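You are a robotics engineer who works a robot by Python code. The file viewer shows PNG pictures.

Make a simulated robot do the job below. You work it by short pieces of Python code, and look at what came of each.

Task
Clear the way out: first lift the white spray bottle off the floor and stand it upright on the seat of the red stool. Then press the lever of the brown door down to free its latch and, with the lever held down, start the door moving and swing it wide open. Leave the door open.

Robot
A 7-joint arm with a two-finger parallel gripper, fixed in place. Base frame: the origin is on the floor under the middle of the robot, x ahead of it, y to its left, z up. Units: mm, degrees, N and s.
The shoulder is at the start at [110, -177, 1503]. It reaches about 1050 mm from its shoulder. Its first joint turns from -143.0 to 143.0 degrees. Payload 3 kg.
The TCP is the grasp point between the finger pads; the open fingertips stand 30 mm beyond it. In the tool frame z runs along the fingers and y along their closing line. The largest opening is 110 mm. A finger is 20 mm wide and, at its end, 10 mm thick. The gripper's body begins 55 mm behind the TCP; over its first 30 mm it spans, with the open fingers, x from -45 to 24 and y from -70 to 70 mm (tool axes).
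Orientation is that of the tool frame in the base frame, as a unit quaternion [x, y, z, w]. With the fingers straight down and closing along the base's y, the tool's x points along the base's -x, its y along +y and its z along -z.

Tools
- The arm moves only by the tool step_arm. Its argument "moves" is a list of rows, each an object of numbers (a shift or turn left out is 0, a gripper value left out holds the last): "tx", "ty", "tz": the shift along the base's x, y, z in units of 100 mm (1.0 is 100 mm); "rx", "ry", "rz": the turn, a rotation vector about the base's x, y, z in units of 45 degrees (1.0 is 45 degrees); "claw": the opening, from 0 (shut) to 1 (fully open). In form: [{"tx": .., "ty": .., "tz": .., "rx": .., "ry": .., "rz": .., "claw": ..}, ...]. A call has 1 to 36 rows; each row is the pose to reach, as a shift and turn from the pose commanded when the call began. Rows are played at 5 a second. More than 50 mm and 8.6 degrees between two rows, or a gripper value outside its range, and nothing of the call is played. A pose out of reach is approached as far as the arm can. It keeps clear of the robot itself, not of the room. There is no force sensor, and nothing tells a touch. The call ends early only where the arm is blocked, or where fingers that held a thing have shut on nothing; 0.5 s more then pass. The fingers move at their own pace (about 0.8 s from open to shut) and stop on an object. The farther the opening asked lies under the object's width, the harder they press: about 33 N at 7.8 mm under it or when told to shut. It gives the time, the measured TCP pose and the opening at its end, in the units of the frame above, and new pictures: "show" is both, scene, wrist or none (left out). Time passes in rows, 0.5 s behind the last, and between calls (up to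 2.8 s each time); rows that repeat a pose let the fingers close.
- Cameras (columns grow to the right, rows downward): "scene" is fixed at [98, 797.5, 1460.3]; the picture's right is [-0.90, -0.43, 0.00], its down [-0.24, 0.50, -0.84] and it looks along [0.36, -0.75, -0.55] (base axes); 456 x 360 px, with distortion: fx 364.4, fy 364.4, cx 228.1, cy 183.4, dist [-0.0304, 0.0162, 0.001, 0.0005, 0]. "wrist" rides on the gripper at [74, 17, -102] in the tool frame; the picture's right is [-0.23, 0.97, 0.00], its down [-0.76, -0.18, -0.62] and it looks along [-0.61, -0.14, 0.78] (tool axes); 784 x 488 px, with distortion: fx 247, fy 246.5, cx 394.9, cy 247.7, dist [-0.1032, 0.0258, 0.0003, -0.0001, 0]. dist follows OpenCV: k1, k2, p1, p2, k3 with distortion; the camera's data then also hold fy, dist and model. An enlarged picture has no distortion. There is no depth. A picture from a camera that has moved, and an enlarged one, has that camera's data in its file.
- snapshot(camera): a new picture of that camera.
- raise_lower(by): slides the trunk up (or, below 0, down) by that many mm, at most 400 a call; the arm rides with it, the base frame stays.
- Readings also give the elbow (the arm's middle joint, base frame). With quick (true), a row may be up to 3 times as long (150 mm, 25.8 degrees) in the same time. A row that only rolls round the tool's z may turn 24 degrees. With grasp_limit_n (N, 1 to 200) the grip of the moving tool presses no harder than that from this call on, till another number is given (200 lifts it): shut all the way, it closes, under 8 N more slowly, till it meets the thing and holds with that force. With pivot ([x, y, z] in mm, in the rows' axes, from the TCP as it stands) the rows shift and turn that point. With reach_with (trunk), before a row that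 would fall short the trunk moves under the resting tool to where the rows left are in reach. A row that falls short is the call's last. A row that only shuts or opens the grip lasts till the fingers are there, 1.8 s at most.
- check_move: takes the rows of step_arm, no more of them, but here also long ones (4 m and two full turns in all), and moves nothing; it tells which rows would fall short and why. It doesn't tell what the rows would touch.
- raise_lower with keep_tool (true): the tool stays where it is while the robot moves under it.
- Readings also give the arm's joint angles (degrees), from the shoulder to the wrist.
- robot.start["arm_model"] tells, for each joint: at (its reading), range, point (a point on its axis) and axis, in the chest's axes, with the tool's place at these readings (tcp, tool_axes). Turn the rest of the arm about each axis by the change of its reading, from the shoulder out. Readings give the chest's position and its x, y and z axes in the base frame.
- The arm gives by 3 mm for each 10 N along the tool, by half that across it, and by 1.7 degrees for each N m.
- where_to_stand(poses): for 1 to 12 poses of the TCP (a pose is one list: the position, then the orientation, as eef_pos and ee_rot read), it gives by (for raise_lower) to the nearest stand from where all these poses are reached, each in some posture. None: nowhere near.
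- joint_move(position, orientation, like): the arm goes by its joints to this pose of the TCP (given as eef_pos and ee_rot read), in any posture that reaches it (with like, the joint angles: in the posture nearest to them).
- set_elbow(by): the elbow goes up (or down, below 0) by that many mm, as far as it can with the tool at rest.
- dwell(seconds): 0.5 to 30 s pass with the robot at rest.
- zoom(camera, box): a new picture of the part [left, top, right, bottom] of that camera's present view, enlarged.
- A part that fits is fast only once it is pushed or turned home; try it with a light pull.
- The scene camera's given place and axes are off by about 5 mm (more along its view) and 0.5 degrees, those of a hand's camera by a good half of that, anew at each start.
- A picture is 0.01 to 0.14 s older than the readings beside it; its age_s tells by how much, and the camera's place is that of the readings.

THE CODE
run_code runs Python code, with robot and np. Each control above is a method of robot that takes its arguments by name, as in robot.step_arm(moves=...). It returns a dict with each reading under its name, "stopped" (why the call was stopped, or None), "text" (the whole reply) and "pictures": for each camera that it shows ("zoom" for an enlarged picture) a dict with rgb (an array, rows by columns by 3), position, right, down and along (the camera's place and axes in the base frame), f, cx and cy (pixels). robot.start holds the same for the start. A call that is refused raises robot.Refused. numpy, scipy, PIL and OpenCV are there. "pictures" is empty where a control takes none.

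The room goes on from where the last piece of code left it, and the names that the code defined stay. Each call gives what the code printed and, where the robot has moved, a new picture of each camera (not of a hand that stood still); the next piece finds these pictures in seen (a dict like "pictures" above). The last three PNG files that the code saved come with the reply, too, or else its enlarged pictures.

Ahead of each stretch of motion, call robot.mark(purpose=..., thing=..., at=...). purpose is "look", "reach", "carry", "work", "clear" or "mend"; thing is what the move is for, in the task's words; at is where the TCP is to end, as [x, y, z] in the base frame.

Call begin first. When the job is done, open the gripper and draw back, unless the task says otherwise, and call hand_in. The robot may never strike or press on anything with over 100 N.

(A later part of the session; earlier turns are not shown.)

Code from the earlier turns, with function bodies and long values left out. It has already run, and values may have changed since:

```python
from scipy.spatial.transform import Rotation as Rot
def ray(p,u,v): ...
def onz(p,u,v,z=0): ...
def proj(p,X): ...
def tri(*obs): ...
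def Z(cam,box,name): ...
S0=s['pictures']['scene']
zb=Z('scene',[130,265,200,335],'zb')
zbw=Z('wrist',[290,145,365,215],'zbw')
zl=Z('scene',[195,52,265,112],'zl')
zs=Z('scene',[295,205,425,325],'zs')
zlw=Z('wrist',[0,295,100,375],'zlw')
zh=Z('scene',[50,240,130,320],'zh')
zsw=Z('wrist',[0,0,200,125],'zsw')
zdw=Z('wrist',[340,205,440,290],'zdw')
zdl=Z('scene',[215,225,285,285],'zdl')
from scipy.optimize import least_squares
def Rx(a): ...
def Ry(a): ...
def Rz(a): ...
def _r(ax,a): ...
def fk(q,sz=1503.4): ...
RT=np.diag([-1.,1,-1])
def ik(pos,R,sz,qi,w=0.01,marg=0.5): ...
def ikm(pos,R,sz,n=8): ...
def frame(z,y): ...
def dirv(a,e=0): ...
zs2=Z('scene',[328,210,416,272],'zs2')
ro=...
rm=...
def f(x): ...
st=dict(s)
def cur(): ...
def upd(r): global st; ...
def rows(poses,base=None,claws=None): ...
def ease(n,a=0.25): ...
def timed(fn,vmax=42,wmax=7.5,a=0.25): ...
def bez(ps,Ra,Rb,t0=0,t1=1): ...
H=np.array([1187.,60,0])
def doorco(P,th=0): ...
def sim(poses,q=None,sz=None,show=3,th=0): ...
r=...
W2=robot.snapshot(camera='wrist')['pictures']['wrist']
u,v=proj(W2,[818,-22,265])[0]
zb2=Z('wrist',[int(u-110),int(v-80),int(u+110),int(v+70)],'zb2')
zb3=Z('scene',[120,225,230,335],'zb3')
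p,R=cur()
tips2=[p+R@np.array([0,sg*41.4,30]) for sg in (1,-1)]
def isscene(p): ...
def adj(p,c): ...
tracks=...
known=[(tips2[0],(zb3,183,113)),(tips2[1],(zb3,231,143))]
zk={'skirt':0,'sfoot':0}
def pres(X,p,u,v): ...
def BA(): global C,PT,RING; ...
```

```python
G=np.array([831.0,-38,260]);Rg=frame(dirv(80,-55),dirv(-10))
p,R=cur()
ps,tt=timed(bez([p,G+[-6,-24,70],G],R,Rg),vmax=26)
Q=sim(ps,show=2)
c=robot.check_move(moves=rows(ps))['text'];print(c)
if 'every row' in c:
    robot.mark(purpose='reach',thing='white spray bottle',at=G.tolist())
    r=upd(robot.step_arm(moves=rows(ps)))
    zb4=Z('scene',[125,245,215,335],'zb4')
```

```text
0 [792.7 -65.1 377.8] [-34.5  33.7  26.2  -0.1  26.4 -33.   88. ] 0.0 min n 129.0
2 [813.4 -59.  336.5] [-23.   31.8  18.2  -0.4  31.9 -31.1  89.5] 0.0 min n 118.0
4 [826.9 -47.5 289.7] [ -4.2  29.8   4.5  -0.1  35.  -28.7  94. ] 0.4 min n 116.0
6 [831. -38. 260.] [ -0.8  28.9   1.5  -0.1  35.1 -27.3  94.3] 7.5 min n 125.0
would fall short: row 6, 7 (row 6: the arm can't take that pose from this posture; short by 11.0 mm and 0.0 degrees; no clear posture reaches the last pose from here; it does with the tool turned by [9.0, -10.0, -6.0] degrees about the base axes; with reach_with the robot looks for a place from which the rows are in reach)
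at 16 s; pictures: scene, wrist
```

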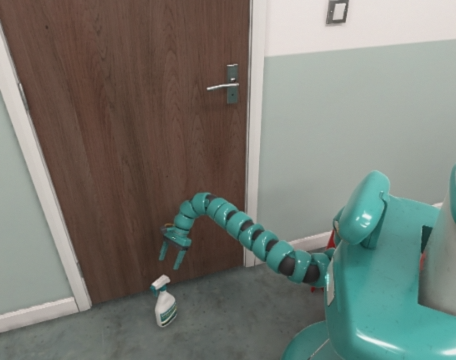

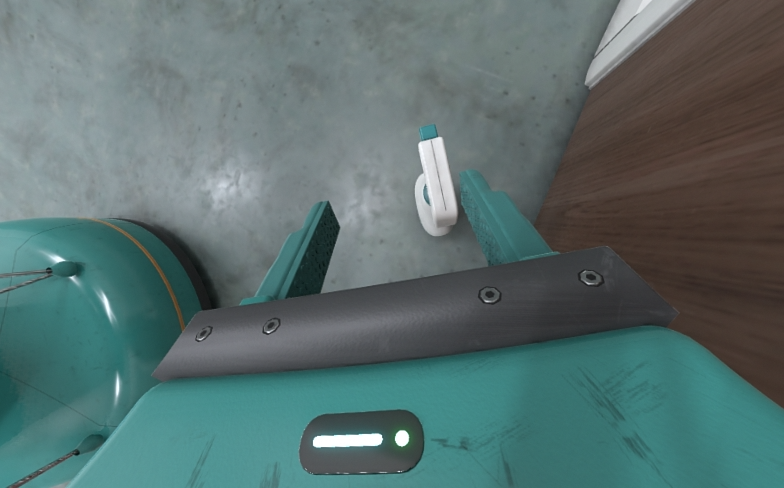

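```python
Cc=np.array([832.2,-32,252.])
for lean in (40,45,50,55):
  for yaw in (80,78,76,74,72):
    Rt=frame(dirv(yaw,-90+lean),dirv(yaw-90));Gt=Cc-8*Rt[:,2]
    ps,tt=timed(bez([p,Gt+[-8,-24,70],Gt],R,Rt),vmax=26)
    q,e=ik(Gt,Rt,701.4,[-10,29,5,0,40,-27,94])
    print(lean,yaw,q,round(e,1),doorco(fk(q,701)[0])[:,1].min().round(),robot.check_move(moves=rows(ps))['text'][:130])
```

```text
40 80 [  0.4  28.5   1.7  -0.2  40.4 -27.   91.2] 7.7 118.0 would fall short: row 6, 7 (row 6: the arm can't take that pose from this posture; short by 11.0 mm and 1.0 degrees; no clear post
40 78 [  0.4  28.5   1.7  -0.2  40.4 -26.7  92.7] 3.5 118.0 would fall short: row 7 (row 7: the arm can't take that pose from this posture; short by 8.0 mm and 0.0 degrees; no clear posture 
40 76 [ -4.9  28.4   5.2  -0.1  41.  -26.9  93. ] 0.0 119.0 every row is in reach
40 74 [-13.4  28.3  10.9  -0.1  42.  -27.1  92.4] 0.0 123.0 every row is in reach
40 72 [-18.5  28.3  14.2  -0.2  42.6 -27.   92.6] 0.0 127.0 every row is in reach
45 80 [  1.7  28.1   1.9  -0.4  45.8 -26.9  88.1] 8.2 111.0 would fall short: row 6, 7 (row 6: the arm can't take that pose from this posture; short by 11.0 mm and 1.0 degrees; no clear post
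45 78 [  1.6  28.1   1.9  -0.4  45.8 -26.6  89.4] 3.6 111.0 would fall short: row 7 (row 7: the arm can't take that pose from this posture; short by 9.0 mm and 1.0 degrees; no clear posture 
45 76 [ -4.6  27.8   6.   -0.1  46.8 -26.9  89.8] 0.0 112.0 every row is in reach
45 74 [-13.2  27.7  11.7   0.   48.1 -27.2  89.4] 0.0 116.0 every row is in reach
45 72 [-18.5  27.8  15.2  -0.3  48.8 -27.   89.3] 0.0 121.0 every row is in reach
50 80 [  2.8  27.7   2.   -0.5  51.1 -26.9  84.9] 9.6 105.0 would fall short: row 6, 7 (row 6: the arm can't take that pose from this posture; short by 15.0 mm and 2.0 degrees; no clear post
50 78 [  2.8  27.6   2.   -0.6  51.2 -26.5  86.1] 4.6 105.0 would fall short: row 7 (row 7: the arm can't take that pose from this posture; short by 10.0 mm and 1.0 degrees; no clear posture
50 76 [ -0.8  27.4   4.4  -0.2  51.9 -26.7  87.2] 0.0 106.0 every row is in reach
50 74 [-11.5  27.   11.6   0.2  54.1 -27.3  86.9] 0.0 110.0 every row is in reach
50 72 [-17.5  27.1  15.4  -0.2  55.1 -27.1  86.4] 0.0 115.0 every row is in reach
55 80 [  3.9  27.2   2.2  -0.7  56.3 -27.   81.8] 11.9 101.0 would fall short: row 6, 7 (row 6: the arm can't take that pose from this posture; short by 19.0 mm and 3.0 degrees; no clear post
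55 78 [  3.8  27.2   2.1  -0.7  56.6 -26.6  82.8] 6.6 101.0 would fall short: row 6, 7 (row 6: the arm can't take that pose from this posture; short by 7.0 mm and 1.0 degrees; no clear postu
55 76 [  3.8  27.1   2.1  -0.7  56.9 -26.2  83.8] 1.3 101.0 every row is in reach
55 74 [ -8.2  26.1  10.1   0.6  59.7 -27.4  85.2] 0.0 105.0 every row is in reach
55 72 [-15.4  26.2  14.8   0.2  61.4 -27.3  84.4] 0.0 110.0 every row is in reach
at 16 s; pictures: scene, wrist
```

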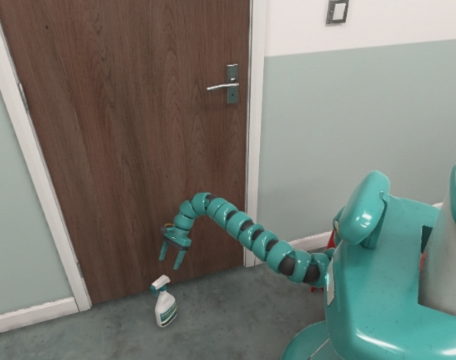

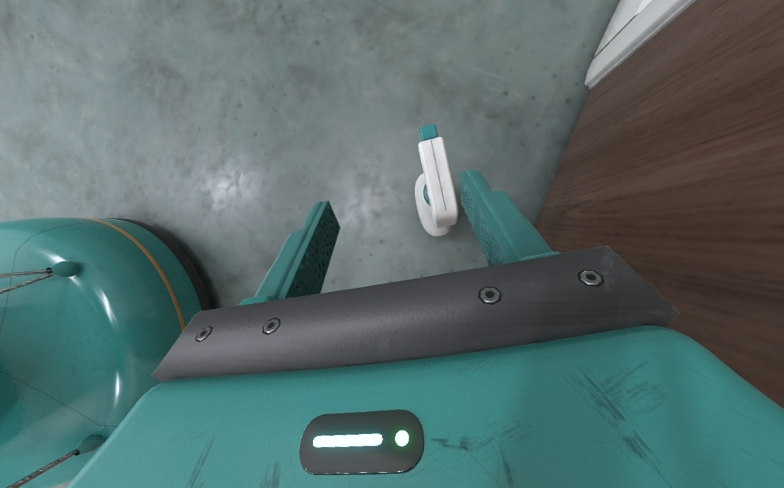

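```python
Rg=frame(dirv(75,-50),dirv(-15));G=Cc-8*Rg[:,2]
ps,tt=timed(bez([p,G+[-8,-24,70],G],R,Rg),vmax=26)
robot.mark(purpose='reach',thing='white spray bottle',at=G.tolist())
r=upd(robot.step_arm(moves=rows(ps)));print(G)
zb4=Z('scene',[125,245,215,335],'zb4')
```

```text
{'stopped': None, 'time_s': 18.4, 'eef_pos': [831.5, -35.1, 257.2], 'ee_rot': [0.748, 0.57, 0.269, -0.209], 'gripper_width': 72.8, 'joint angles': [-10.6, 29.4, 8.9, -1.8, 41.0, -26.1, 90.5], 'elbow': [580.9, -181.7, 502.4], 'trunk travel left (down, up)': [-10.0, 880.0], 'chest position': [1.6, -0.1, 619.3]}
[830.9 -37.  258.1]
zb4 (360, 456, 3) 1442.2 459.2 -243.8
at 18 s; pictures: scene, wrist, zb4.png
```

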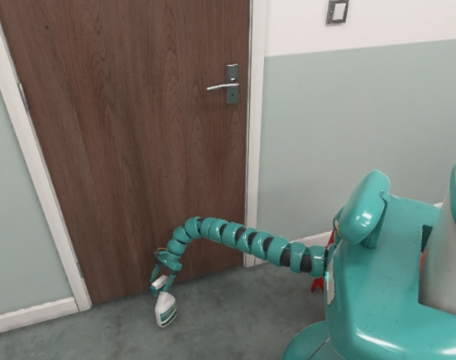

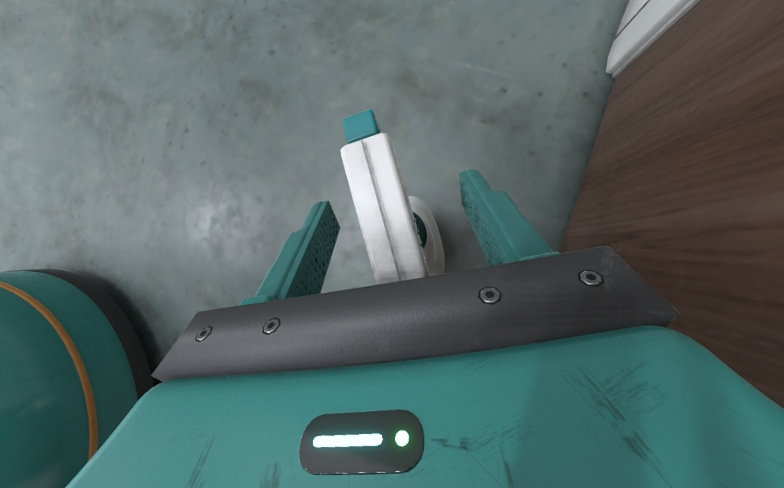

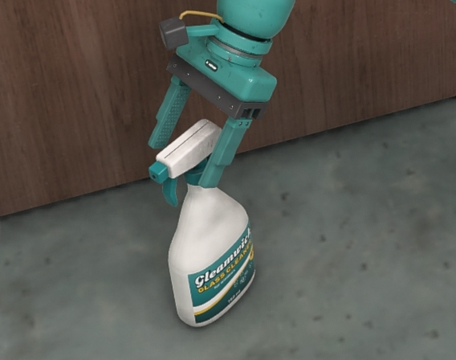

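```python
W3=seen['wrist']
print(proj(adj(W3,C),[PT['seam_f'],PT['seam_r']]))
r=upd(robot.step_arm(moves=[{'claw':0}]))
zb5=Z('scene',[125,245,215,335],'zb5')
Pgr,Rgr=cur()
```

```text
[[365.6 142.1]
 [405.5 282.2]]
{'stopped': None, 'time_s': 20.0, 'eef_pos': [831.9, -34.9, 259.1], 'ee_rot': [0.748, 0.57, 0.27, -0.207], 'gripper_width': 24.2, 'joint angles': [-10.7, 29.4, 8.9, -1.7, 40.8, -26.1, 90.5], 'elbow': [583.0, -179.0, 505.1], 'trunk travel left (down, up)': [-10.0, 880.0], 'chest position': [1.5, -0.0, 619.3]}
zb5 (360, 456, 3) 1442.2 459.2 -243.8
at 20 s; pictures: scene, wrist, zb5.png
```

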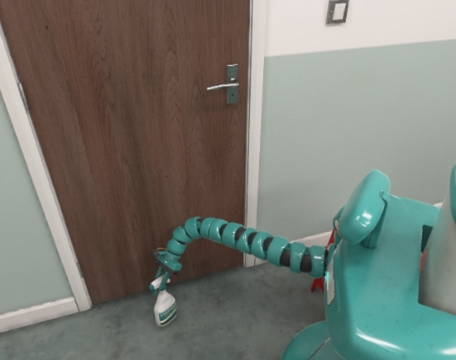

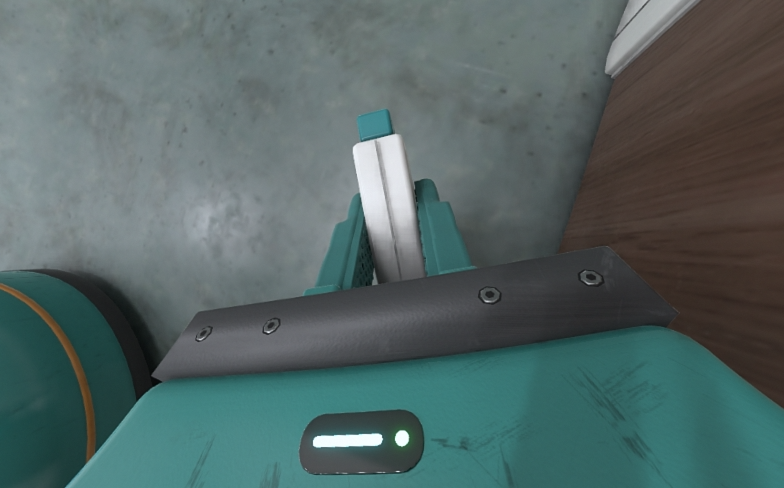

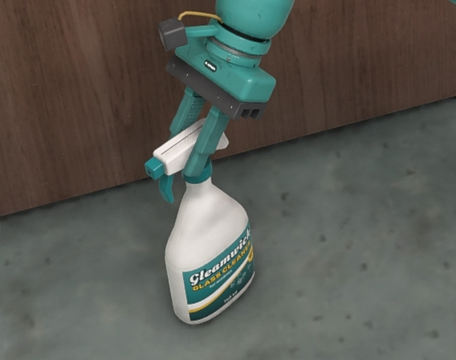

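```python
W4=seen['wrist']
def simq(poses,q,sz):
    Q=[];E=[]
    for p_,R_ in poses:
        q,e=ik(p_,R_,sz,q,w=0.05);Q.append(q);E.append(e)
    return np.array(Q),np.array(E)
qn=np.array(st['joint angles'])
for up in (600,700,800):
  for yaw in (0,-20,-40,-60):
    sz=704+up;p0=Pgr+[0,0,up]
    Rp=frame(dirv(yaw,-50),dirv(yaw-90))
    ps,tt=timed(bez([p0,[560,-150,900],[330,-495,800],[67,-495,770]],Rg,Rp))
    ps+= [(np.array([67,-495,z]),Rp) for z in (740,710,685)]
    Q,E=simq(ps,qn,sz)
    print(up,yaw,Q[-1],E.max().round(1),min(doorco(fk(q,sz)[0])[:,1].min() for q in Q).round())
for sz in (1304,1404,1504,1580):
  for th in (0,20,35,45):
    g=H+650*dirv(225-th)+60*dirv(135-th)+[0,0,1030]
    o=ikm(g,frame(dirv(-45-th),[0,0,1]),sz,4)
    print(sz,th,[(q.round(0).tolist(),float(round(e,1))) for q,e in o[:2]])
```

```text
600 0 [ 78.   30.2  35.5 -16.5  17.9 -22.7  16. ] 178.4 97.0
600 -20 [ 80.   28.3  35.5 -16.5  32.6 -22.9  18.9] 201.8 93.0
600 -40 [ 79.6  25.9  35.5 -16.5  49.9 -23.5  21.9] 226.5 89.0
600 -60 [ 74.8  22.9  35.5 -16.5  70.6 -24.7  27. ] 252.4 84.0
700 0 [ 67.7  25.1  35.5 -16.5  41.7 -21.3   3.4] 140.3 122.0
700 -20 [ 65.8  22.5  35.5 -16.5  60.7 -23.    7.7] 160.8 122.0
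700 -40 [ 56.6  18.6  35.5 -16.5  85.  -25.7  16.9] 182.8 123.0
700 -60 [ 46.2  16.   35.5 -16.5 103.1 -26.2  34.1] 205.1 124.0
800 0 [ 77.1  18.5  21.7 -11.9  64.8 -22.4   5.6] 95.4 125.0
800 -20 [ 60.6  16.6  27.6 -14.6  89.3 -24.    7. ] 113.3 126.0
800 -40 [ 45.9  13.8  28.2 -16.5 115.8 -26.   17.1] 131.5 126.0
800 -60 [ 42.5  12.3  24.  -16.5 138.2 -25.4  29.5] 150.2 126.0
1304 0 [([16.0, 5.0, -32.0, 28.0, -85.0, -9.0, 101.0], 0.0), ([-2.0, 6.0, 1.0, 31.0, -53.0, -22.0, 122.0], 0.0)]
1304 20 [([-29.0, 8.0, -15.0, 27.0, 59.0, 28.0, -39.0], 0.0), ([-46.0, 7.0, 9.0, 28.0, 92.0, 37.0, -45.0], 0.0)]
1304 35 [([-102.0, 34.0, 35.0, -8.0, 90.0, 38.0, 29.0], 0.0), ([-28.0, 13.0, -23.0, 17.0, -140.0, -38.0, 155.0], 41.1)]
1304 45 [([-98.0, 32.0, 28.0, -6.0, -80.0, -38.0, -155.0], 94.7), ([-98.0, 32.0, 28.0, -6.0, -80.0, -38.0, -155.0], 94.7)]
1404 0 [([30.0, 1.0, -35.0, 24.0, 42.0, 4.0, -23.0], 0.0), ([-1.0, 4.0, -1.0, 27.0, 115.0, 18.0, -41.0], 0.0)]
1404 20 [([-1.0, 2.0, -35.0, 20.0, 21.0, 25.0, -3.0], 0.0), ([-30.0, 6.0, -10.0, 25.0, 67.0, 31.0, -24.0], 0.0)]
1404 35 [([-91.0, 30.0, 26.0, -9.0, -72.0, -37.0, -142.0], 0.0), ([-20.0, 10.0, -26.0, 15.0, 42.0, 38.0, -9.0], 54.4)]
1404 45 [([-76.0, 32.0, 14.0, -11.0, 118.0, 38.0, 47.0], 87.1), ([-76.0, 32.0, 14.0, -11.0, 118.0, 38.0, 47.0], 87.1)]
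1504 0 [([5.0, 3.0, -5.0, 23.0, 91.0, 14.0, -16.0], 0.0), ([-4.0, 3.0, 2.0, 23.0, -76.0, -17.0, 165.0], 0.0)]
1504 20 [([-39.0, 5.0, -1.0, 21.0, -95.0, -35.0, 171.0], 0.0), ([-86.0, 29.0, 35.0, -16.0, -98.0, -28.0, -113.0], 5.1)]
1504 35 [([-70.0, 25.0, 11.0, -7.0, -59.0, -38.0, -133.0], 0.9), ([-70.0, 25.0, 11.0, -7.0, 121.0, 38.0, 47.0], 0.9)]
1504 45 [([-70.0, 28.0, 8.0, -8.0, -53.0, -38.0, -131.0], 94.2), ([-24.0, 10.0, -24.0, 13.0, 57.0, 38.0, 5.0], 174.8)]
1580 0 [([111.0, 6.0, -32.0, -14.0, 163.0, -27.0, -151.0], 0.0), ([-2.0, 4.0, 1.0, 18.0, 86.0, 16.0, 8.0], 0.0)]
1580 20 [([-4.0, 4.0, -20.0, 14.0, 50.0, 30.0, 15.0], 0.0), ([8.0, 3.0, -24.0, 12.0, -142.0, -30.0, -161.0], 0.0)]
1580 35 [([118.0, -22.0, -5.0, 4.0, -57.0, 38.0, 48.0], 22.5), ([-62.0, 22.0, 5.0, -4.0, -57.0, -38.0, -132.0], 22.5)]
1580 45 [([-65.0, 25.0, 5.0, -5.0, 131.0, 38.0, 51.0], 110.2), ([-65.0, 25.0, 5.0, -5.0, 131.0, 38.0, 51.0], 110.2)]
at 20 s; pictures: none, as the robot has not moved
```

```python
robot.mark(purpose='carry',thing='white spray bottle',at=[67,-495,686])
r=upd(robot.raise_lower(by=400))
p,R=cur()
for up in (100,200,300,400):
  for yaw in (20,0,-20,-40):
    Rp=frame(dirv(yaw,-50),dirv(yaw-90));dz=np.array([0,0,up])
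    ps,tt=timed(bez([p,[600,-200,(p[2]+up+780)/2]-dz,[330,-495,790]-dz,[67,-495,760]-dz],R,Rp))
    ps+= [(np.array([67,-495,z])-dz,Rp) for z in (720,680)]
    print(up,yaw,len(ps),robot.check_move(moves=rows(ps))['text'][:220])
u,v=proj(S0,p-[0,0,90])[0]
zb6=Z('scene',[int(u-55),int(v-55),int(u+55),int(v+55)],'zb6')
```

```text
{'stopped': None, 'time_s': 25.2, 'eef_pos': [832.6, -36.4, 657.3], 'ee_rot': [0.748, 0.57, 0.268, -0.207], 'gripper_width': 24.2, 'joint angles': [-11.5, 29.4, 9.5, -1.7, 40.8, -26.2, 90.4], 'elbow': [582.1, -179.2, 903.6], 'trunk travel left (down, up)': [-410.0, 480.0], 'chest position': [4.1, -1.7, 1019.9]}
100 20 30 would fall short: row 27, 28 (row 27: joint 3, 6 at its end (1 is at the shoulder); short by 9.0 mm and 0.0 degrees; another posture of the arm reaches the last pose; with reach_with the robot looks for a place from whic
100 0 30 would fall short: row 30 (row 30: the arm would meet the robot's body; short by 16.0 mm and 0.0 degrees; the last pose is in reach with the trunk moved by -50.0 mm; with reach_with the robot looks for a place from which 
100 -20 30 would fall short: row 14, 15, 16, 17, 18, 19, 20, 21, 22, 23, 24, 25, 26, 27, 28, 29, 30 (row 14: joint 3, 4 at its end (1 is at the shoulder); short by 11.0 mm and 1.0 degrees; the last pose is in reach with the trunk m
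100 -40 30 would fall short: row 13, 14, 15, 16, 17, 18, 19, 20, 21, 22, 23, 24, 25, 26, 27, 28, 29, 30 (row 13: joint 4, 7 at its end (1 is at the shoulder); short by 21.0 mm and 3.0 degrees; the last pose is in reach with the tru
200 20 30 every row is in reach
200 0 30 would fall short: row 28 (row 28: the arm would meet the robot's body; short by 4.0 mm and 0.0 degrees; another posture of the arm reaches the last pose; with reach_with the robot looks for a place from which the rows ar
200 -20 30 would fall short: row 16, 17, 18, 19, 20, 21, 22, 23, 24, 25 (row 16: joint 3, 4 at its end (1 is at the shoulder); short by 21.0 mm and 2.0 degrees; another posture of the arm reaches the last pose; with reach_with the 
200 -40 30 would fall short: row 14, 15, 16, 17, 18, 19, 20, 21, 22, 23, 24, 25, 26, 27, 28, 29, 30 (row 14: joint 3, 4, 7 at its end (1 is at the shoulder); short by 18.0 mm and 2.0 degrees; the last pose is in reach with the trun
300 20 31 every row is in reach
300 0 31 every row is in reach
300 -20 31 every row is in reach
300 -40 31 every row is in reach
400 20 31 every row is in reach
400 0 31 every row is in reach
400 -20 31 every row is in reach
400 -40 31 every row is in reach
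zb6 (360, 456, 3) 1185.7 486.6 47.0
at 25 s; pictures: scene, wrist, zb6.png
```

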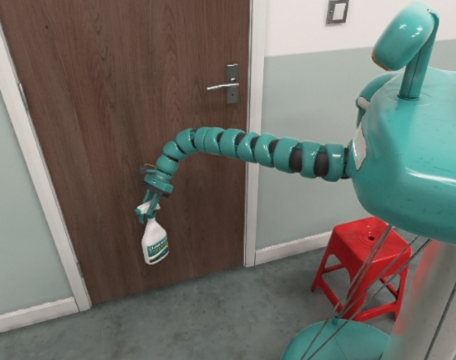

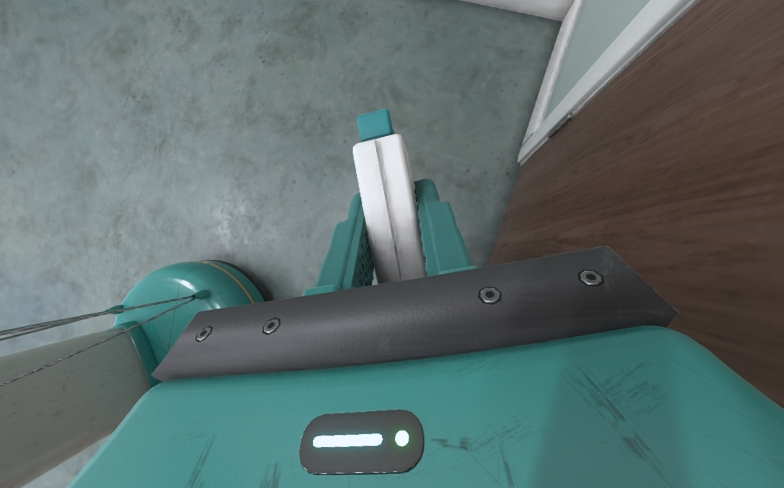

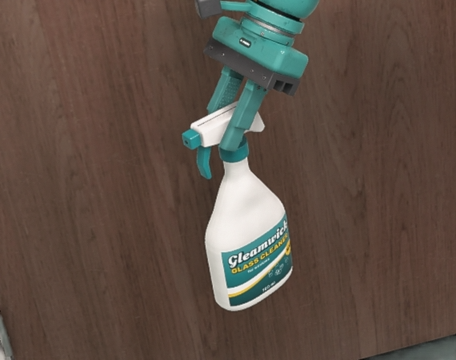

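```python
P,_=fk(st['joint angles'],st['chest position'][2]+85);print(P[9:])
PP=np.concatenate([np.linspace(a,b,8) for a,b in zip(P,P[1:])])
dmin=min(np.linalg.norm(PP[:,:2]-PT[k][:2],axis=1).min() for k in ('tip','bend'));print(dmin)
if dmin>90:
    r=upd(robot.raise_lower(by=300))
    p,R=cur()
    for yaw in (20,0,-20):
        Rp=frame(dirv(yaw,-50),dirv(yaw-90))
        ps,tt=timed(bez([p,[600,-60,900],[400,-480,830],[67,-495,790]],R,Rp))
        ps+= [(np.array([67,-495,z]),Rp) for z in (750,720,675)]
        print(yaw,len(ps),robot.check_move(moves=rows(ps))['text'][:220])
```

```text
[[ 580.9 -178.5  906.3]
 [ 644.7 -187.   896.7]
 [ 703.5 -194.8  887.8]
 [ 759.9 -183.6  857.5]
 [ 797.4 -155.1  812.7]
 [ 807.5 -118.1  766.6]
 [ 830.1  -35.   662.7]]
118.75103526972684
{'stopped': None, 'time_s': 29.2, 'eef_pos': [833.2, -36.1, 957.8], 'ee_rot': [0.748, 0.571, 0.268, -0.207], 'gripper_width': 24.2, 'joint angles': [-12.0, 28.9, 9.8, -1.0, 41.1, -26.6, 91.2], 'elbow': [584.3, -179.8, 1199.6], 'trunk travel left (down, up)': [-710.0, 180.0], 'chest position': [4.7, -2.2, 1320.2]}
20 32 every row is in reach
0 32 every row is in reach
-20 32 would fall short: row 16, 17, 20, 21, 22, 23, 24, 25, 26, 27, 28, 29, 30, 31, 32 (row 16: joint 3, 4 at its end (1 is at the shoulder); short by 20.0 mm and 2.0 degrees; another posture of the arm reaches the last pose;
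at 29 s; pictures: scene, wrist
```

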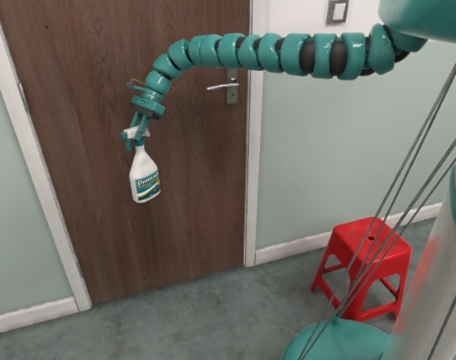

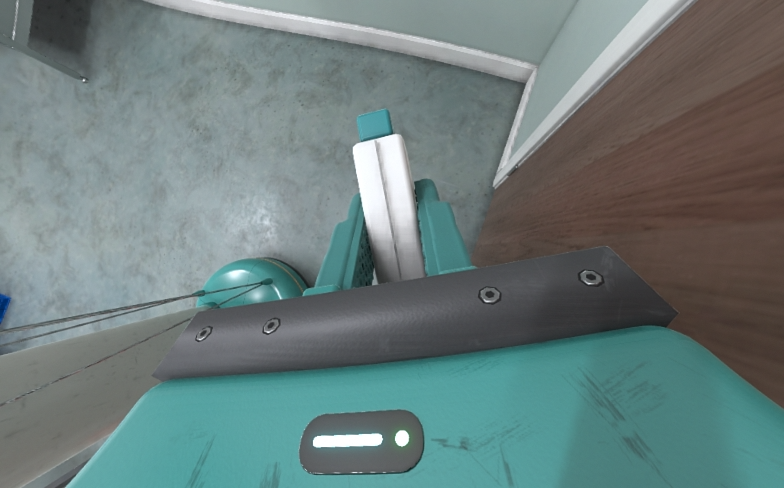

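```python
Rp=Rz(-70)@Rgr
ps,tt=timed(bez([p,[600,-60,900],[300,-495,840],[67,-495,775]],R,Rp))
c=robot.check_move(moves=rows(ps+[(np.array([67,-495,z]),Rp) for z in (750,720,675)]))['text'];print(len(ps),c)
if 'every row' in c:
    r=upd(robot.step_arm(moves=rows(ps)))
    zs3=Z('scene',[315,130,435,270],'zs3')
    zs3w=Z('wrist',[270,130,550,300],'zs3w')
```

```text
28 every row is in reach
{'stopped': None, 'time_s': 36.5, 'eef_pos': [67.2, -497.0, 775.1], 'ee_rot': [0.939, 0.039, 0.341, -0.017], 'gripper_width': 24.2, 'joint angles': [99.9, 0.7, 30.0, 24.4, 100.5, -33.3, 87.6], 'elbow': [-106.4, -287.8, 979.5], 'trunk travel left (down, up)': [-710.0, 180.0], 'chest position': [0.5, -3.4, 1316.8]}
zs3 (360, 456, 3) 928.5 -148.7 137.4
zs3w (488, 784, 3) 653.6 347.1 337.8
at 36 s; pictures: scene, wrist, zs3.png, zs3w.png
```

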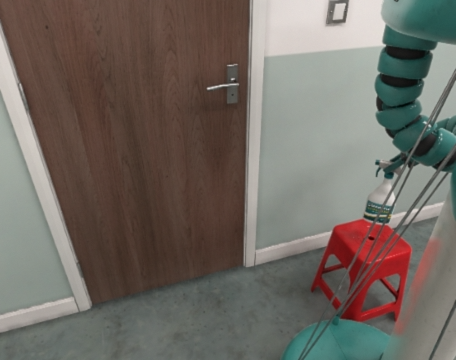

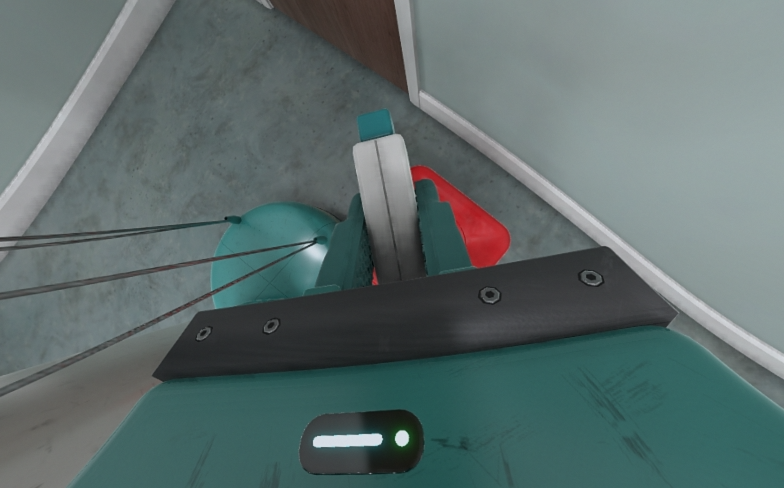

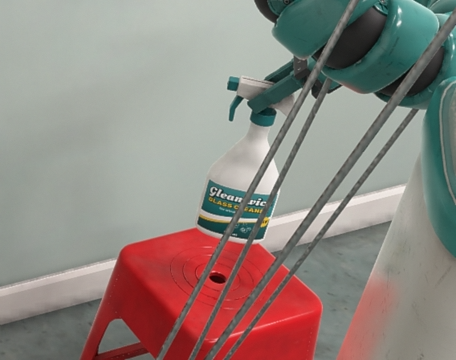

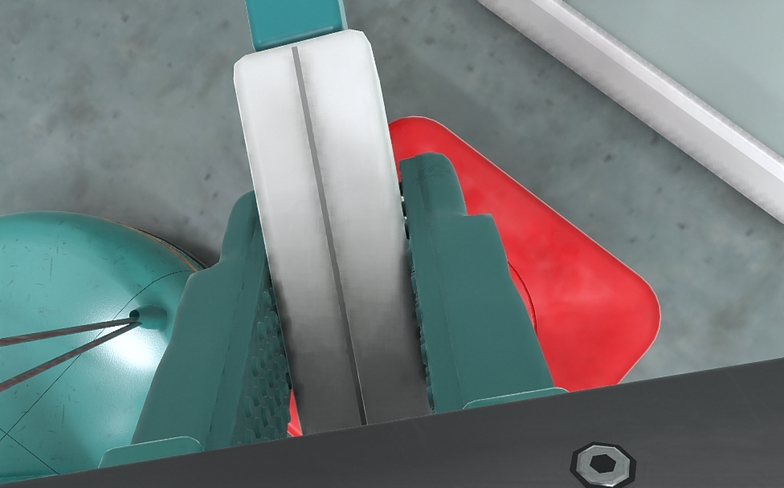

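```python
W5=seen['wrist']
ro+=[(zs3w,510,264),(zs3w,527,292),(zs3w,536,330)]
p,R=cur()
noz=Cc+Rz(-5)@(PT['nozzle']-Cc);trg=Cc+Rz(-5)@(PT['trig']-Cc)
inh=lambda X:p+R@Rgr.T@(X-Pgr)
print(proj(adj(zs3,C),[inh(noz),inh(trg)]))
BA()
for z in (420,425,430,435,440):
    a=[onz(adj(zs3w,C),*t,z) for t in [(460,136),(630,268)]];b=[onz(adj(zs2,C),*t,z) for t in [(60,95),(225,57)]];c_=[onz(adj(zsw,C),*t,z) for t in [(5,130),(190,223)]]
    print(z,doorco(a)[:,1],doorco(b)[:,1],doorco(c_)[:,1])
zd5=Z('wrist',[380,65,460,125],'zd5')
zs4=Z('scene',[352,150,422,245],'zs4')
print(proj(adj(zs4,C),[inh(noz),inh(trg),inh(np.array([831,-32,0.]))]))
print('bottle up',R@Rgr.T@[0,0,100])
```

```text
[[226.2  83. ]
 [229.3 121.9]]
cost 4.913329014565815 134 C [0.7, 1.25, 1.87, 0.04, -0.41, 0.21, -0.43, 3.81, 3.34, -0.06, 0.05, -0.05] ring [  65.9 -501.1  422.4   75.3   55. ]
seam_f [838.5   5.7 273.4] [0.2, 0.3, 0.5]
seam_r [827.  -60.1 268.8] [0.1, 0.4, 0.5]
nozzle [839.1  23.5 263.9] [0.2, 0.2]
trig [832.1   7.4 203.3] [0.4, 0.4]
750 [801.9 -29.1  20. ] [0.6, 0.6]
key [ 681.1 -433.5  972.4] [0.1, 0.1]
pbl [ 696.3 -421.4  938.5] [0.3, 0.3]
pbr [ 668.1 -447.5  938.6] [0.2, 0.2]
tip [ 728.  -318.5 1023.6] [0.1, 0.1]
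bend [ 680.8 -348.6 1032.7] [0.1, 0.1]
skirt [1234.2  116.7   -0.1] [0.8, 0.8]
dfoot [1191.7   67.6   20.3] [0.4, 0.4]
sfoot [ 264.1 -483.6   -0.3] [0.1, 0.1]
420 [271.4 272.1] [275.2 278.9] [274.1 275.7]
425 [272.7 273.4] [280.1 283.8] [277.1 278.6]
430 [274.  274.7] [285.  288.7] [280.  281.6]
435 [275.2 276. ] [289.9 293.6] [283.  284.5]
440 [276.5 277.3] [294.8 298.4] [285.9 287.4]
zd5 (488, 784, 3) 1759.1 201.2 1387.5
zs4 (360, 456, 3) 1370.3 -372.9 126.7
[[179.3  46.8]
 [183.9 104.2]
 [181.4 268.5]]
bottle up [ -0.2  -0.4 100. ]
at 36 s; pictures: zd5.png, zs4.png
```

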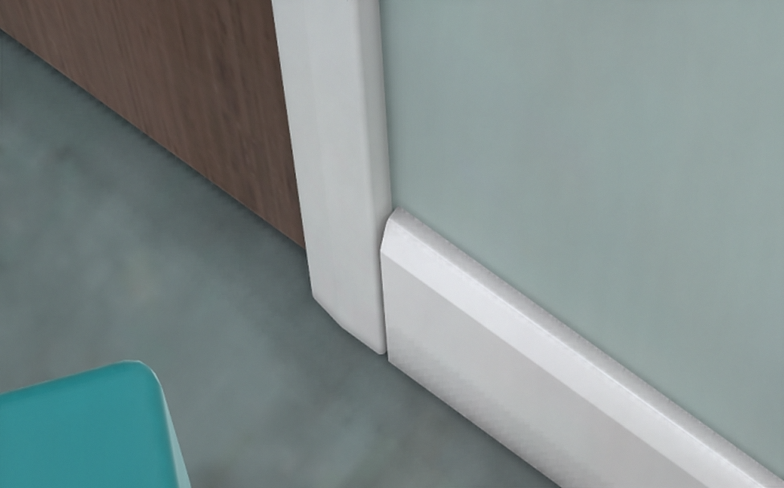

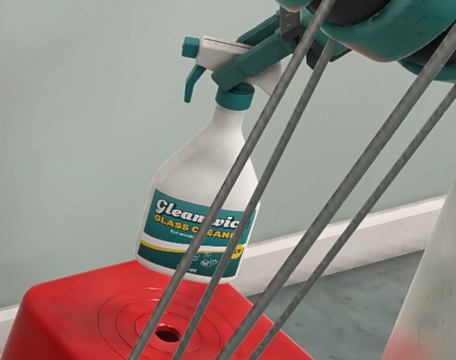

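```python
tracks['skirt2']=[(zdl,258,241),(zd5,389,360)];zk['skirt2']=0
tracks['skirt2t']=[(zdl,262,172),(zd5,381,250)]
zs_=[768,752,732,712,697,687,681,677]
ps=[(np.array([67,-497-2*(i+1)/8,z]),R) for i,z in enumerate(zs_)]
robot.mark(purpose='carry',thing='white spray bottle',at=[67,-499,677])
r=upd(robot.step_arm(moves=rows(ps)))
zs5=Z('scene',[345,165,415,255],'zs5')
zs6=Z('scene',[345,210,405,255],'zs6')
```

```text
{'stopped': None, 'time_s': 38.2, 'eef_pos': [66.5, -498.0, 679.2], 'ee_rot': [0.939, 0.038, 0.342, -0.016], 'gripper_width': 24.2, 'joint angles': [88.8, 0.2, 25.4, 19.1, 90.0, -31.0, 73.9], 'elbow': [-81.0, -300.7, 928.8], 'trunk travel left (down, up)': [-710.0, 180.0], 'chest position': [0.6, -3.3, 1316.8]}
zs5 (360, 456, 3) 1446.2 -378.0 73.9
zs6 (360, 456, 3) 2735.2 -880.1 -190.2
at 38 s; pictures: scene, wrist, zs5.png, zs6.png
```

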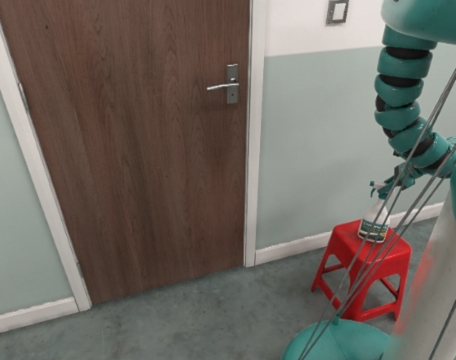

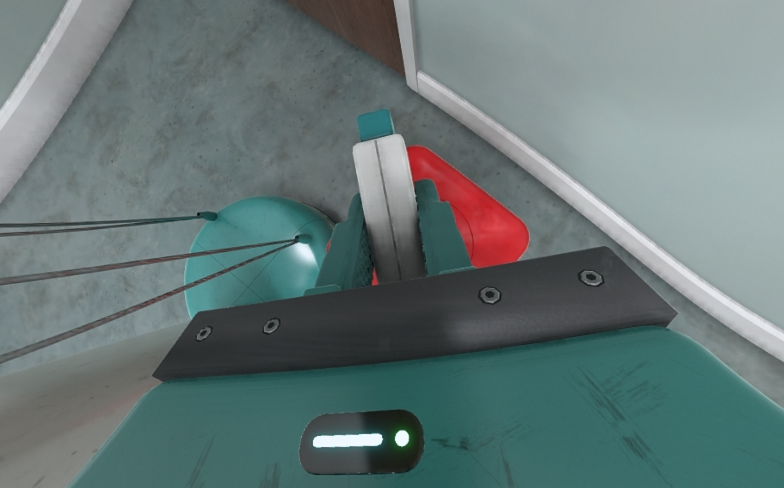

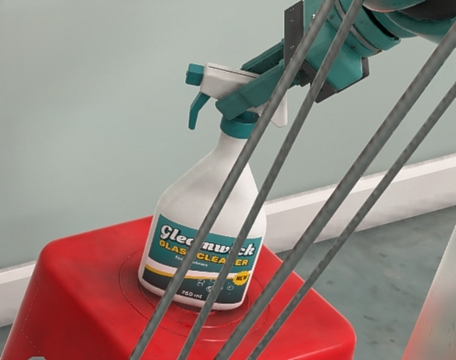

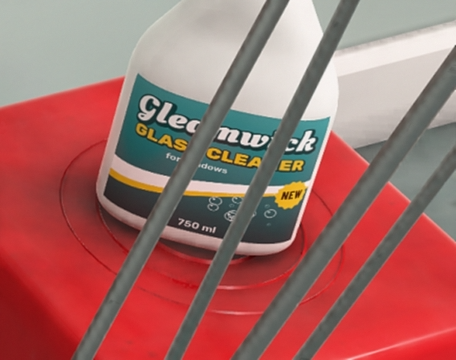

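```python
W6=seen['wrist']
zs6w=Z('wrist',[400,135,560,275],'zs6w')
p,R=cur()
lab=Cc+Rz(-5)@(PT['750']-Cc)
print(proj(adj(zs6,C),[inh(lab)]),'seen (196,227)')
print(proj(adj(zb5,C),[lab]),'seen (233,299)?')
BA()
zs7=Z('scene',[352,214,400,250],'zs7')
```

```text
zs6w (488, 784, 3) 808.3 95.1 394.5
[[199.1 232.3]] seen (196,227)
[[231.8 298.5]] seen (233,299)?
cost 5.14685943447836 147 C [1.15, 1.19, 2.29, 0.01, -0.44, 0.28, -0.21, 2.97, 3.66, -0.11, 0.07, -0.03] ring [  66.1 -501.5  420.2   75.3   55. ]
seam_f [839.    6.2 272.9] [0.1, 0.4, 0.5]
seam_r [827.5 -59.6 268.3] [0.1, 0.4, 0.4]
nozzle [839.5  24.1 263.8] [0.2, 0.2]
trig [832.7   8.  203. ] [0.3, 0.3]
750 [802.9 -28.6  19.2] [0.6, 0.6]
key [ 681.1 -433.8  971.5] [0.1, 0.1]
pbl [ 696.4 -421.9  937.5] [0.3, 0.3]
pbr [ 668.1 -447.8  937.7] [0.2, 0.2]
tip [ 728.2 -319.4 1022.6] [0.1, 0.1]
bend [ 680.8 -349.1 1031.8] [0.1, 0.1]
skirt [1235.1  117.3   -0.1] [0.8, 0.8]
dfoot [1192.7   68.    19.9] [0.4, 0.4]
sfoot [ 264.9 -482.    -0.4] [0.1, 0.1]
skirt2 [ 591.6 -524.9    0.4] [0.1, 0.1]
skirt2t [ 590.8 -524.7   87.8] [0.3, 0.3]
zs7 (360, 456, 3) 3417.8 -1165.6 -277.9
at 38 s; pictures: zs6w.png, zs7.png
```

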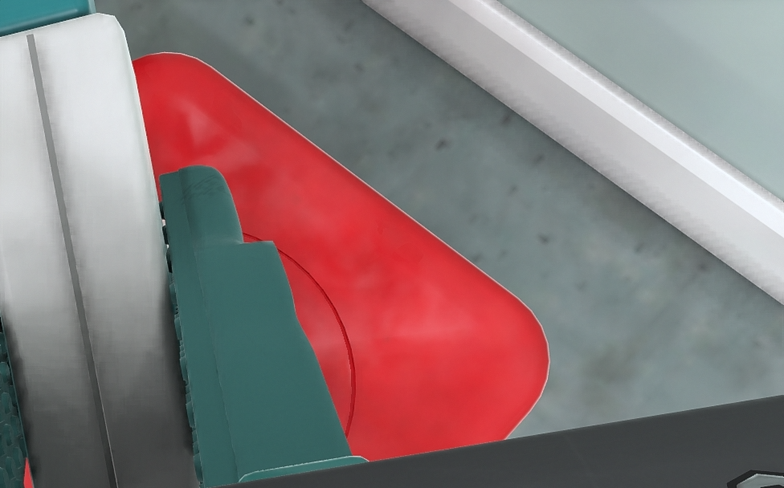

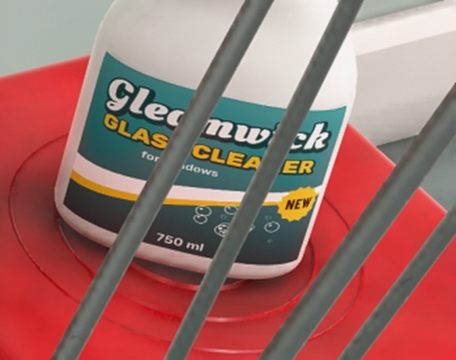

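```python
tracks['k1']=[(zh,174,102),(zdw,263,298)];tracks['k2']=[(zh,193,171),(zdw,270,232)]
for k in ('k1','k2'): print(k,tri(*[(adj(a,C),u,v) for a,u,v in tracks[k]]))
H=np.array([1192.7,68.,0])
def onn(p,u,v,n,th=0):
    o,r=ray(adj(p,C),u,v);N=dirv(135-th);return o+r*(n-(o-H)@N)/(r@N)
for k in ('key','pbl','pbr','tip','bend','skirt','skirt2'): print(k,doorco(PT[k]))
print('rose',doorco(onn(zl,244,173,8)),'corner',doorco(onn(zl,268,197,67)),'plate top',doorco([onn(zl,213,82,6),onn(zl,273,76,6)]),'edge',doorco([onn(zl,333,100,0),onn(zl,327,340,0),onn(zdl,187,239,0)]))
def DW(c,th=0): return H+c[0]*dirv(225-th)+c[1]*dirv(135-th)+np.array([0,0,c[2]])
zk2=Z('scene',[0,70,50,120],'zk2')
```

```text
k1 (array([1192.9,   70.2,  303.4]), [0.5, 0.5])
k2 (array([1209.6,   62.2,  189.3]), [0.6, 0.6])
key [[716.6   7.  971.5]]
pbl [[697.4   4.6 937.5]]
pbr [[735.7   6.2 937.7]]
tip [[ 602.4   54.6 1022.6]]
bend [[ 656.9   67.  1031.8]]
skirt [[-64.9   4.9  -0.1]]
skirt2 [[844.3   5.8   0.4]]
rose [[ 716.4    8.  1026.7]] corner [[ 710.9   67.  1030. ]] plate top [[ 696.8    6.  1085. ]
 [ 736.3    6.  1084.8]] edge [[ 779.3    0.  1064.1]
 [ 778.6    0.   903.4]
 [ 777.4    0.    21. ]]
zk2 (360, 456, 3) 2567.6 1674.4 810.6
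at 38 s; pictures: zk2.png
```

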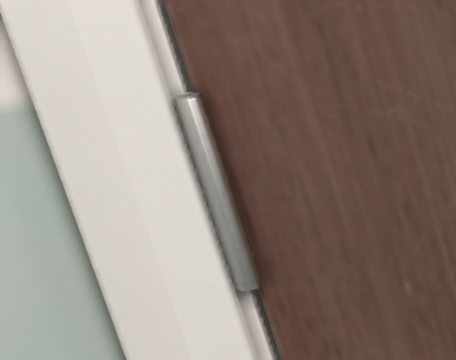

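```python
print(doorco([onn(zk2,186,97,4),onn(zk2,247,288,4),onn(zdw,263,298,4),onn(zdw,270,232,4)]))
HA=DW([-2,4,0]);SP=np.array([716.5,0,1028.]);GL=np.array([636.,62,1028.])
def Rax(a,d): return Rot.from_rotvec(np.array(a,float)/np.linalg.norm(a)*np.radians(d)).as_matrix()
def lev(phi,th,g0,R0):
    A=Rax(dirv(135),phi);sp=DW(SP);g=sp+A@(g0-sp);B=Rz(-th)
    return HA+B@(g-HA),B@A@R0
def dco(P,th): return doorco((np.atleast_2d(P)-HA)@Rz(th).T+HA)
def hand_pts(op):
    L=[(0,sg*(op/2+6),z,10) for sg in (1,-1) for z in (20,0,-20,-40)]
    L+=[(x,y,z,12) for x in (-33,12) for y in (-58,-20,20,58) for z in (-67,-100)]
    L+=[(78,17,-112,30),(0,0,-130,42)]
    return np.array(L,float)
def body(q,sz,op=20):
    P,R=fk(q,sz);hp=hand_pts(op)
    A=np.concatenate([P[1:15],(P[1:14]+P[2:15])/2]);rr=np.r_[np.linspace(62,44,14),np.linspace(62,44,13)]
    return np.r_[A,P[-1]+hp[:,:3]@R.T],np.r_[rr,hp[:,3]]
def boxd(c,lo,hi):
    d=np.maximum(np.array(lo)-c,c-np.array(hi));return np.linalg.norm(np.maximum(d,0),axis=1)+np.minimum(d.max(1),0)
def clear(q,sz,th,op=20):
    X,rr=body(q,sz,op);c=dco(X,th);c0=doorco(X)
    dd=boxd(c,[0,-42,0],[780,0,2100])-rr
    lv=np.minimum(boxd(c,[600,0,1015],[728,78,1042]),boxd(c,[600,-120,1015],[728,-42,1042]))-rr
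    wl=boxd(c0,[783,-150,0],[3000,15,2500])-rr
    po=np.linalg.norm(X[5:,:2],axis=1)-rr[5:];po=np.r_[po[:9],po[14:]]
    return dict(arm=dd[:27].min(),fing=dd[27:35].min(),hand=dd[35:].min(),lev=np.r_[lv[:27],lv[35:]].min(),flev=lv[27:35].min(),wall=wl.min(),pole=po.min())
def fmt(d): return ' '.join(f'{k}={v:.0f}' for k,v in d.items())
sz=1402;p,R=cur();qn=np.array(st['joint angles'])
print(lev(30,0,DW(GL),np.eye(3))[0])
for yo in (0,15,30):
  for pit in (0,15):
   for sg in (1,-1):
    RL=frame(dirv(-45+yo,-pit),[0,0,sg]);g0=DW(GL);pre=g0-100*RL[:,2]
    ps,tt=timed(bez([p,p+[-40,0,200],[250,-420,1000],pre-100*RL[:,2],pre],R,RL,.1,1))
    rest=[(g0,RL)]+[lev(a,0,g0,RL) for a in (20,40)]+[lev(40,t,g0,RL) for t in range(5,56,5)]
    Q,E=simq(ps+rest,qn,sz);n=len(ps)
    ok=[t for t,e in zip(range(5,56,5),E[n+3:]) if e<1]
    print(yo,pit,sg,'cam u',round(RL[:,0]@dirv(225),1),n,E[:n+3].max().round(1),Q[n],max(ok or [0]),Q[n+2+len(ok)],fmt(clear(Q[n+2+len(ok)],sz,max(ok or [0]))))
    sub=ps[1::2];print('    ',len(sub)+3,robot.check_move(moves=rows(sub+rest))['text'][:140])
```

```text
[[  -1.1    4.  1100. ]
 [  -2.     4.  1010.3]
 [  -1.     4.   307.1]
 [   0.7    4.   216. ]]
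[ 691.5 -345.5  987.8]
0 0 1 cam u -1.0 25 139.2 [  3.1   4.8  -8.8  26.2 -77.2 -15.1 138.3] 25 [ -31.8    7.5  -12.4   19.  -116.2  -35.8  129.7] arm=153 fing=32 hand=117 lev=39 flev=16 wall=353 pole=138
     15 would fall short: row 5, 6, 7, 8, 9, 10, 11, 12, 13, 14, 15, 16, 17, 18, 19, 20, 21, 22, 23, 24, 25, 26 (row 5: the arm would meet the robot
0 0 -1 cam u 1.0 26 69.1 [ 19.3   3.5 -26.1  24.3  71.9   8.2 141.9] 25 [-12.2   6.  -25.5  16.4  42.1  33.6 138. ] arm=153 fing=32 hand=117 lev=39 flev=16 wall=353 pole=128
     16 would fall short: row 6, 7, 8, 9, 10, 11, 12, 13, 14, 15, 16, 17, 18, 19, 20, 21, 22, 23, 24, 25, 26, 27 (row 6: joint 4, 6 at its end (1 is
0 15 1 cam u -1.0 25 176.0 [  8.4   6.  -18.8  27.6 -70.7 -17.6 112.7] 25 [ -21.2    9.8  -19.3   17.4 -117.3  -38.5  130.1] arm=148 fing=29 hand=100 lev=22 flev=13 wall=352 pole=157
     15 would fall short: row 5, 6, 7, 8, 9, 10, 11, 12, 13, 14, 15, 16, 17, 18, 19, 20, 21, 22, 23, 24, 25, 26 (row 5: joint 4, 6 at its end (1 is 
0 15 -1 cam u 1.0 26 120.7 [  8.8   6.  -19.3  27.6 108.7  17.4 112.4] 25 [-21.2   9.8 -19.3  17.4  62.7  38.5 130.1] arm=148 fing=29 hand=100 lev=22 flev=13 wall=352 pole=157
     16 would fall short: row 6, 7, 8, 9, 10, 11, 12, 13, 14, 15, 16, 17, 18, 19, 20, 21, 22, 23, 24, 25, 26, 27 (row 6: joint 4, 6 at its end (1 is
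15 0 1 cam u -1.0 24 123.2 [  8.4   2.8  -6.2  28.7 -41.8 -11.8 112.8] 30 [ -45.6    8.1   -8.1   21.3 -103.2  -37.4  123.5] arm=148 fing=33 hand=106 lev=28 flev=13 wall=412 pole=129
     15 would fall short: row 5, 6, 7, 8, 9, 10, 11, 12, 13, 14, 15, 16, 17, 18, 19, 20, 21, 22, 23, 24, 25, 26 (row 5: the arm would meet the robot
15 0 -1 cam u 1.0 25 65.8 [ 34.3  -0.7 -35.5  24.7  27.7  -4.1 171.5] 30 [-15.6   3.  -31.   21.8  39.9  26.1 131.1] arm=88 fing=-25 hand=49 lev=-15 flev=10 wall=354 pole=78
     15 would fall short: row 7, 8, 9, 10, 11, 12, 13, 14, 15, 16, 17, 18, 19, 20, 21, 22, 23, 24, 25, 26 (row 7: joint 4, 6 at its end (1 is at the
15 15 1 cam u -1.0 24 162.1 [ 12.4   4.2 -17.7  30.4 -39.3 -17.5  85. ] 30 [ -26.9   10.1  -21.5   18.9 -113.9  -38.5  126. ] arm=144 fing=29 hand=89 lev=18 flev=10 wall=410 pole=142
     15 would fall short: row 5, 6, 7, 8, 9, 10, 11, 12, 13, 14, 15, 16, 17, 18, 19, 20, 21, 22, 23, 24, 25, 26 (row 5: joint 4, 6 at its end (1 is 
15 15 -1 cam u 1.0 25 124.1 [ 12.3   4.2 -17.6  30.5 140.8  17.5  85.2] 30 [-26.9  10.1 -21.5  18.9  66.1  38.5 126. ] arm=144 fing=29 hand=95 lev=18 flev=10 wall=410 pole=142
     15 would fall short: row 6, 7, 8, 9, 10, 11, 12, 13, 14, 15, 16, 17, 18, 19, 20, 21, 22, 23, 24, 25, 26 (row 6: joint 4, 6 at its end (1 is at 
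30 0 1 cam u -0.9 23 98.0 [ 14.4   2.    1.8  29.6  -0.3 -11.5  93.8] 35 [-53.6   9.   -6.2  22.6 -93.6 -38.5 121.9] arm=135 fing=35 hand=91 lev=13 flev=10 wall=472 pole=122
     14 would fall short: row 5, 6, 7, 8, 9, 10, 11, 12, 13, 14, 15, 16, 17, 18, 19, 20, 21, 22, 23, 24, 25 (row 5: joint 4 at its end (1 is at the 
30 0 -1 cam u 0.9 24 52.7 [ -5.7  -0.4  32.8  27.8 163.5  13.5 170. ] 35 [-31.9   8.  -24.9  20.   59.4  33.7 129.1] arm=135 fing=35 hand=90 lev=23 flev=10 wall=472 pole=101
     15 would fall short: row 7, 8, 9, 10, 11, 12, 13, 14, 15, 16, 17, 18, 19, 20, 21, 22, 23, 24, 25, 26 (row 7: joint 4, 7 at its end (1 is at the
30 15 1 cam u -0.9 24 129.5 [ 15.3   3.5   0.5  31.9   0.8 -21.1  90.4] 35 [ -31.1   10.9  -23.3   19.8 -108.9  -38.5  124.4] arm=131 fing=32 hand=76 lev=7 flev=6 wall=469 pole=133
     15 would fall short: row 5, 6, 7, 8, 9, 10, 11, 12, 13, 14, 15, 16, 17, 18, 19, 20, 21, 22, 23, 24, 25, 26 (row 5: joint 4, 6 at its end (1 is 
30 15 -1 cam u 0.9 24 125.7 [ 24.9   3.  -27.9  31.2 163.5  19.3  45.3] 35 [-31.   10.9 -23.4  19.8  71.   38.5 124.4] arm=131 fing=32 hand=87 lev=13 flev=6 wall=469 pole=133
     15 would fall short: row 6, 7, 8, 9, 10, 11, 12, 13, 14, 15, 16, 17, 18, 19, 20, 21, 22, 23, 24, 25, 26 (row 6: joint 4, 6 at its end (1 is at
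at 38 s; pictures: scene, wrist
```

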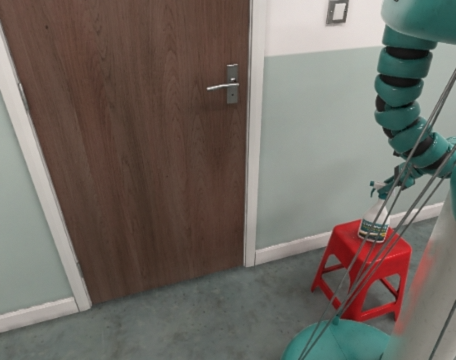

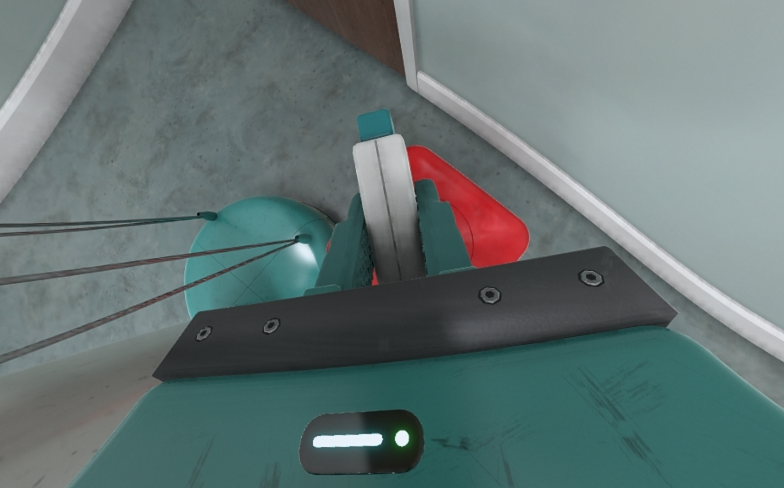

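```python
S6=seen['scene']
print('anchor R',tri((adj(S6,C),335,317),(adj(W6,C),300,239)))
print('anchor L',onz(adj(W6,C),201,215,300))
def plane(p,a,b):
    o,r1=ray(adj(p,C),*a);_,r2=ray(adj(p,C),*b);n=np.cross(r1,r2);return o,n/np.linalg.norm(n)
for nm,a,b in [('R1',(298,239),(0,283)),('R2',(298,241),(0,359)),('L1',(198,215),(0,224)),('L2',(198,216),(0,235))]:
    o,n=plane(W6,a,b);out=[]
    for uv in [(455,49),(455,68),(455,123),(455,152)]:
        o2,r2=ray(adj(S6,C),*uv);out.append((o2+r2*((o-o2)@n)/(r2@n)).round().tolist())
    print(nm,out)
def _rb(ax,a):
    a=np.radians(a);c,s_=np.cos(a),np.sin(a);M=np.zeros((len(a),3,3));i,j=(ax+1)%3,(ax+2)%3
    M[:,ax,ax]=1;M[:,i,i]=c;M[:,j,j]=c;M[:,i,j]=-s_;M[:,j,i]=s_;return M
def fkb(Q,sz):
    N=len(Q);p=np.zeros((N,3));p[:,0]=109.7;p[:,1]=-177.2;p[:,2]=sz;R=_rb(2,-Q[:,0]);P=[p]
    M=[None,_rb(1,-Q[:,1]),_rb(0,-Q[:,2]),_rb(1,-Q[:,3]),_rb(2,-Q[:,4]),_rb(1,-Q[:,5]),_rb(2,-Q[:,6])]
    for L,j in [(85,1),(65,1),(65,1),(65,2),(65,2)]+[(65,3)]*4+[(65,4),(60,5),(65,5),(65,5),(60,6),(135,0)]:
        p=p-L*R[:,:,2];P.append(p)
        if j:R=R@M[j]
    return np.stack(P,1),R@RT
print(fkb(qn[None],1402)[0][0])
```

```text
anchor R (array([ 119. , -194.3,  231.8]), [4.6, 4.6])
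anchor L [196.  37. 300.]
R1 [[-3.0, -319.0, 1234.0], [-4.0, -201.0, 1216.0], [-8.0, 49.0, 1178.0], [-9.0, 145.0, 1164.0]]
R2 [[-25.0, -562.0, 1185.0], [-34.0, -489.0, 1146.0], [-57.0, -302.0, 1047.0], [-68.0, -216.0, 1001.0]]
L1 [[-18.0, -494.0, 1199.0], [5.0, -113.0, 1238.0], [31.0, 326.0, 1282.0], [38.0, 429.0, 1293.0]]
L2 [[-35.0, -678.0, 1162.0], [-26.0, -413.0, 1165.0], [-11.0, 24.0, 1169.0], [-7.0, 159.0, 1170.0]]
[[ 109.7 -177.2 1402. ]
 [ 109.7 -177.2 1317. ]
 [ 109.7 -177.4 1252. ]
 [ 109.7 -177.9 1187. ]
 [ 109.7 -178.6 1122. ]
 [  81.9 -179.8 1063.3]
 [  31.5 -181.2 1022.2]
 [ -15.6 -203.9  983.6]
 [ -54.3 -245.3  951.8]
 [ -80.4 -300.7  930.1]
 [ -90.9 -364.3  921.1]
 [-100.6 -422.9  912.8]
 [ -88.5 -477.1  879.2]
 [ -57.1 -506.7  830.5]
 [ -18.8 -503.3  784.5]
 [  67.6 -495.7  681. ]]
at 38 s; pictures: none, as the robot has not moved
```

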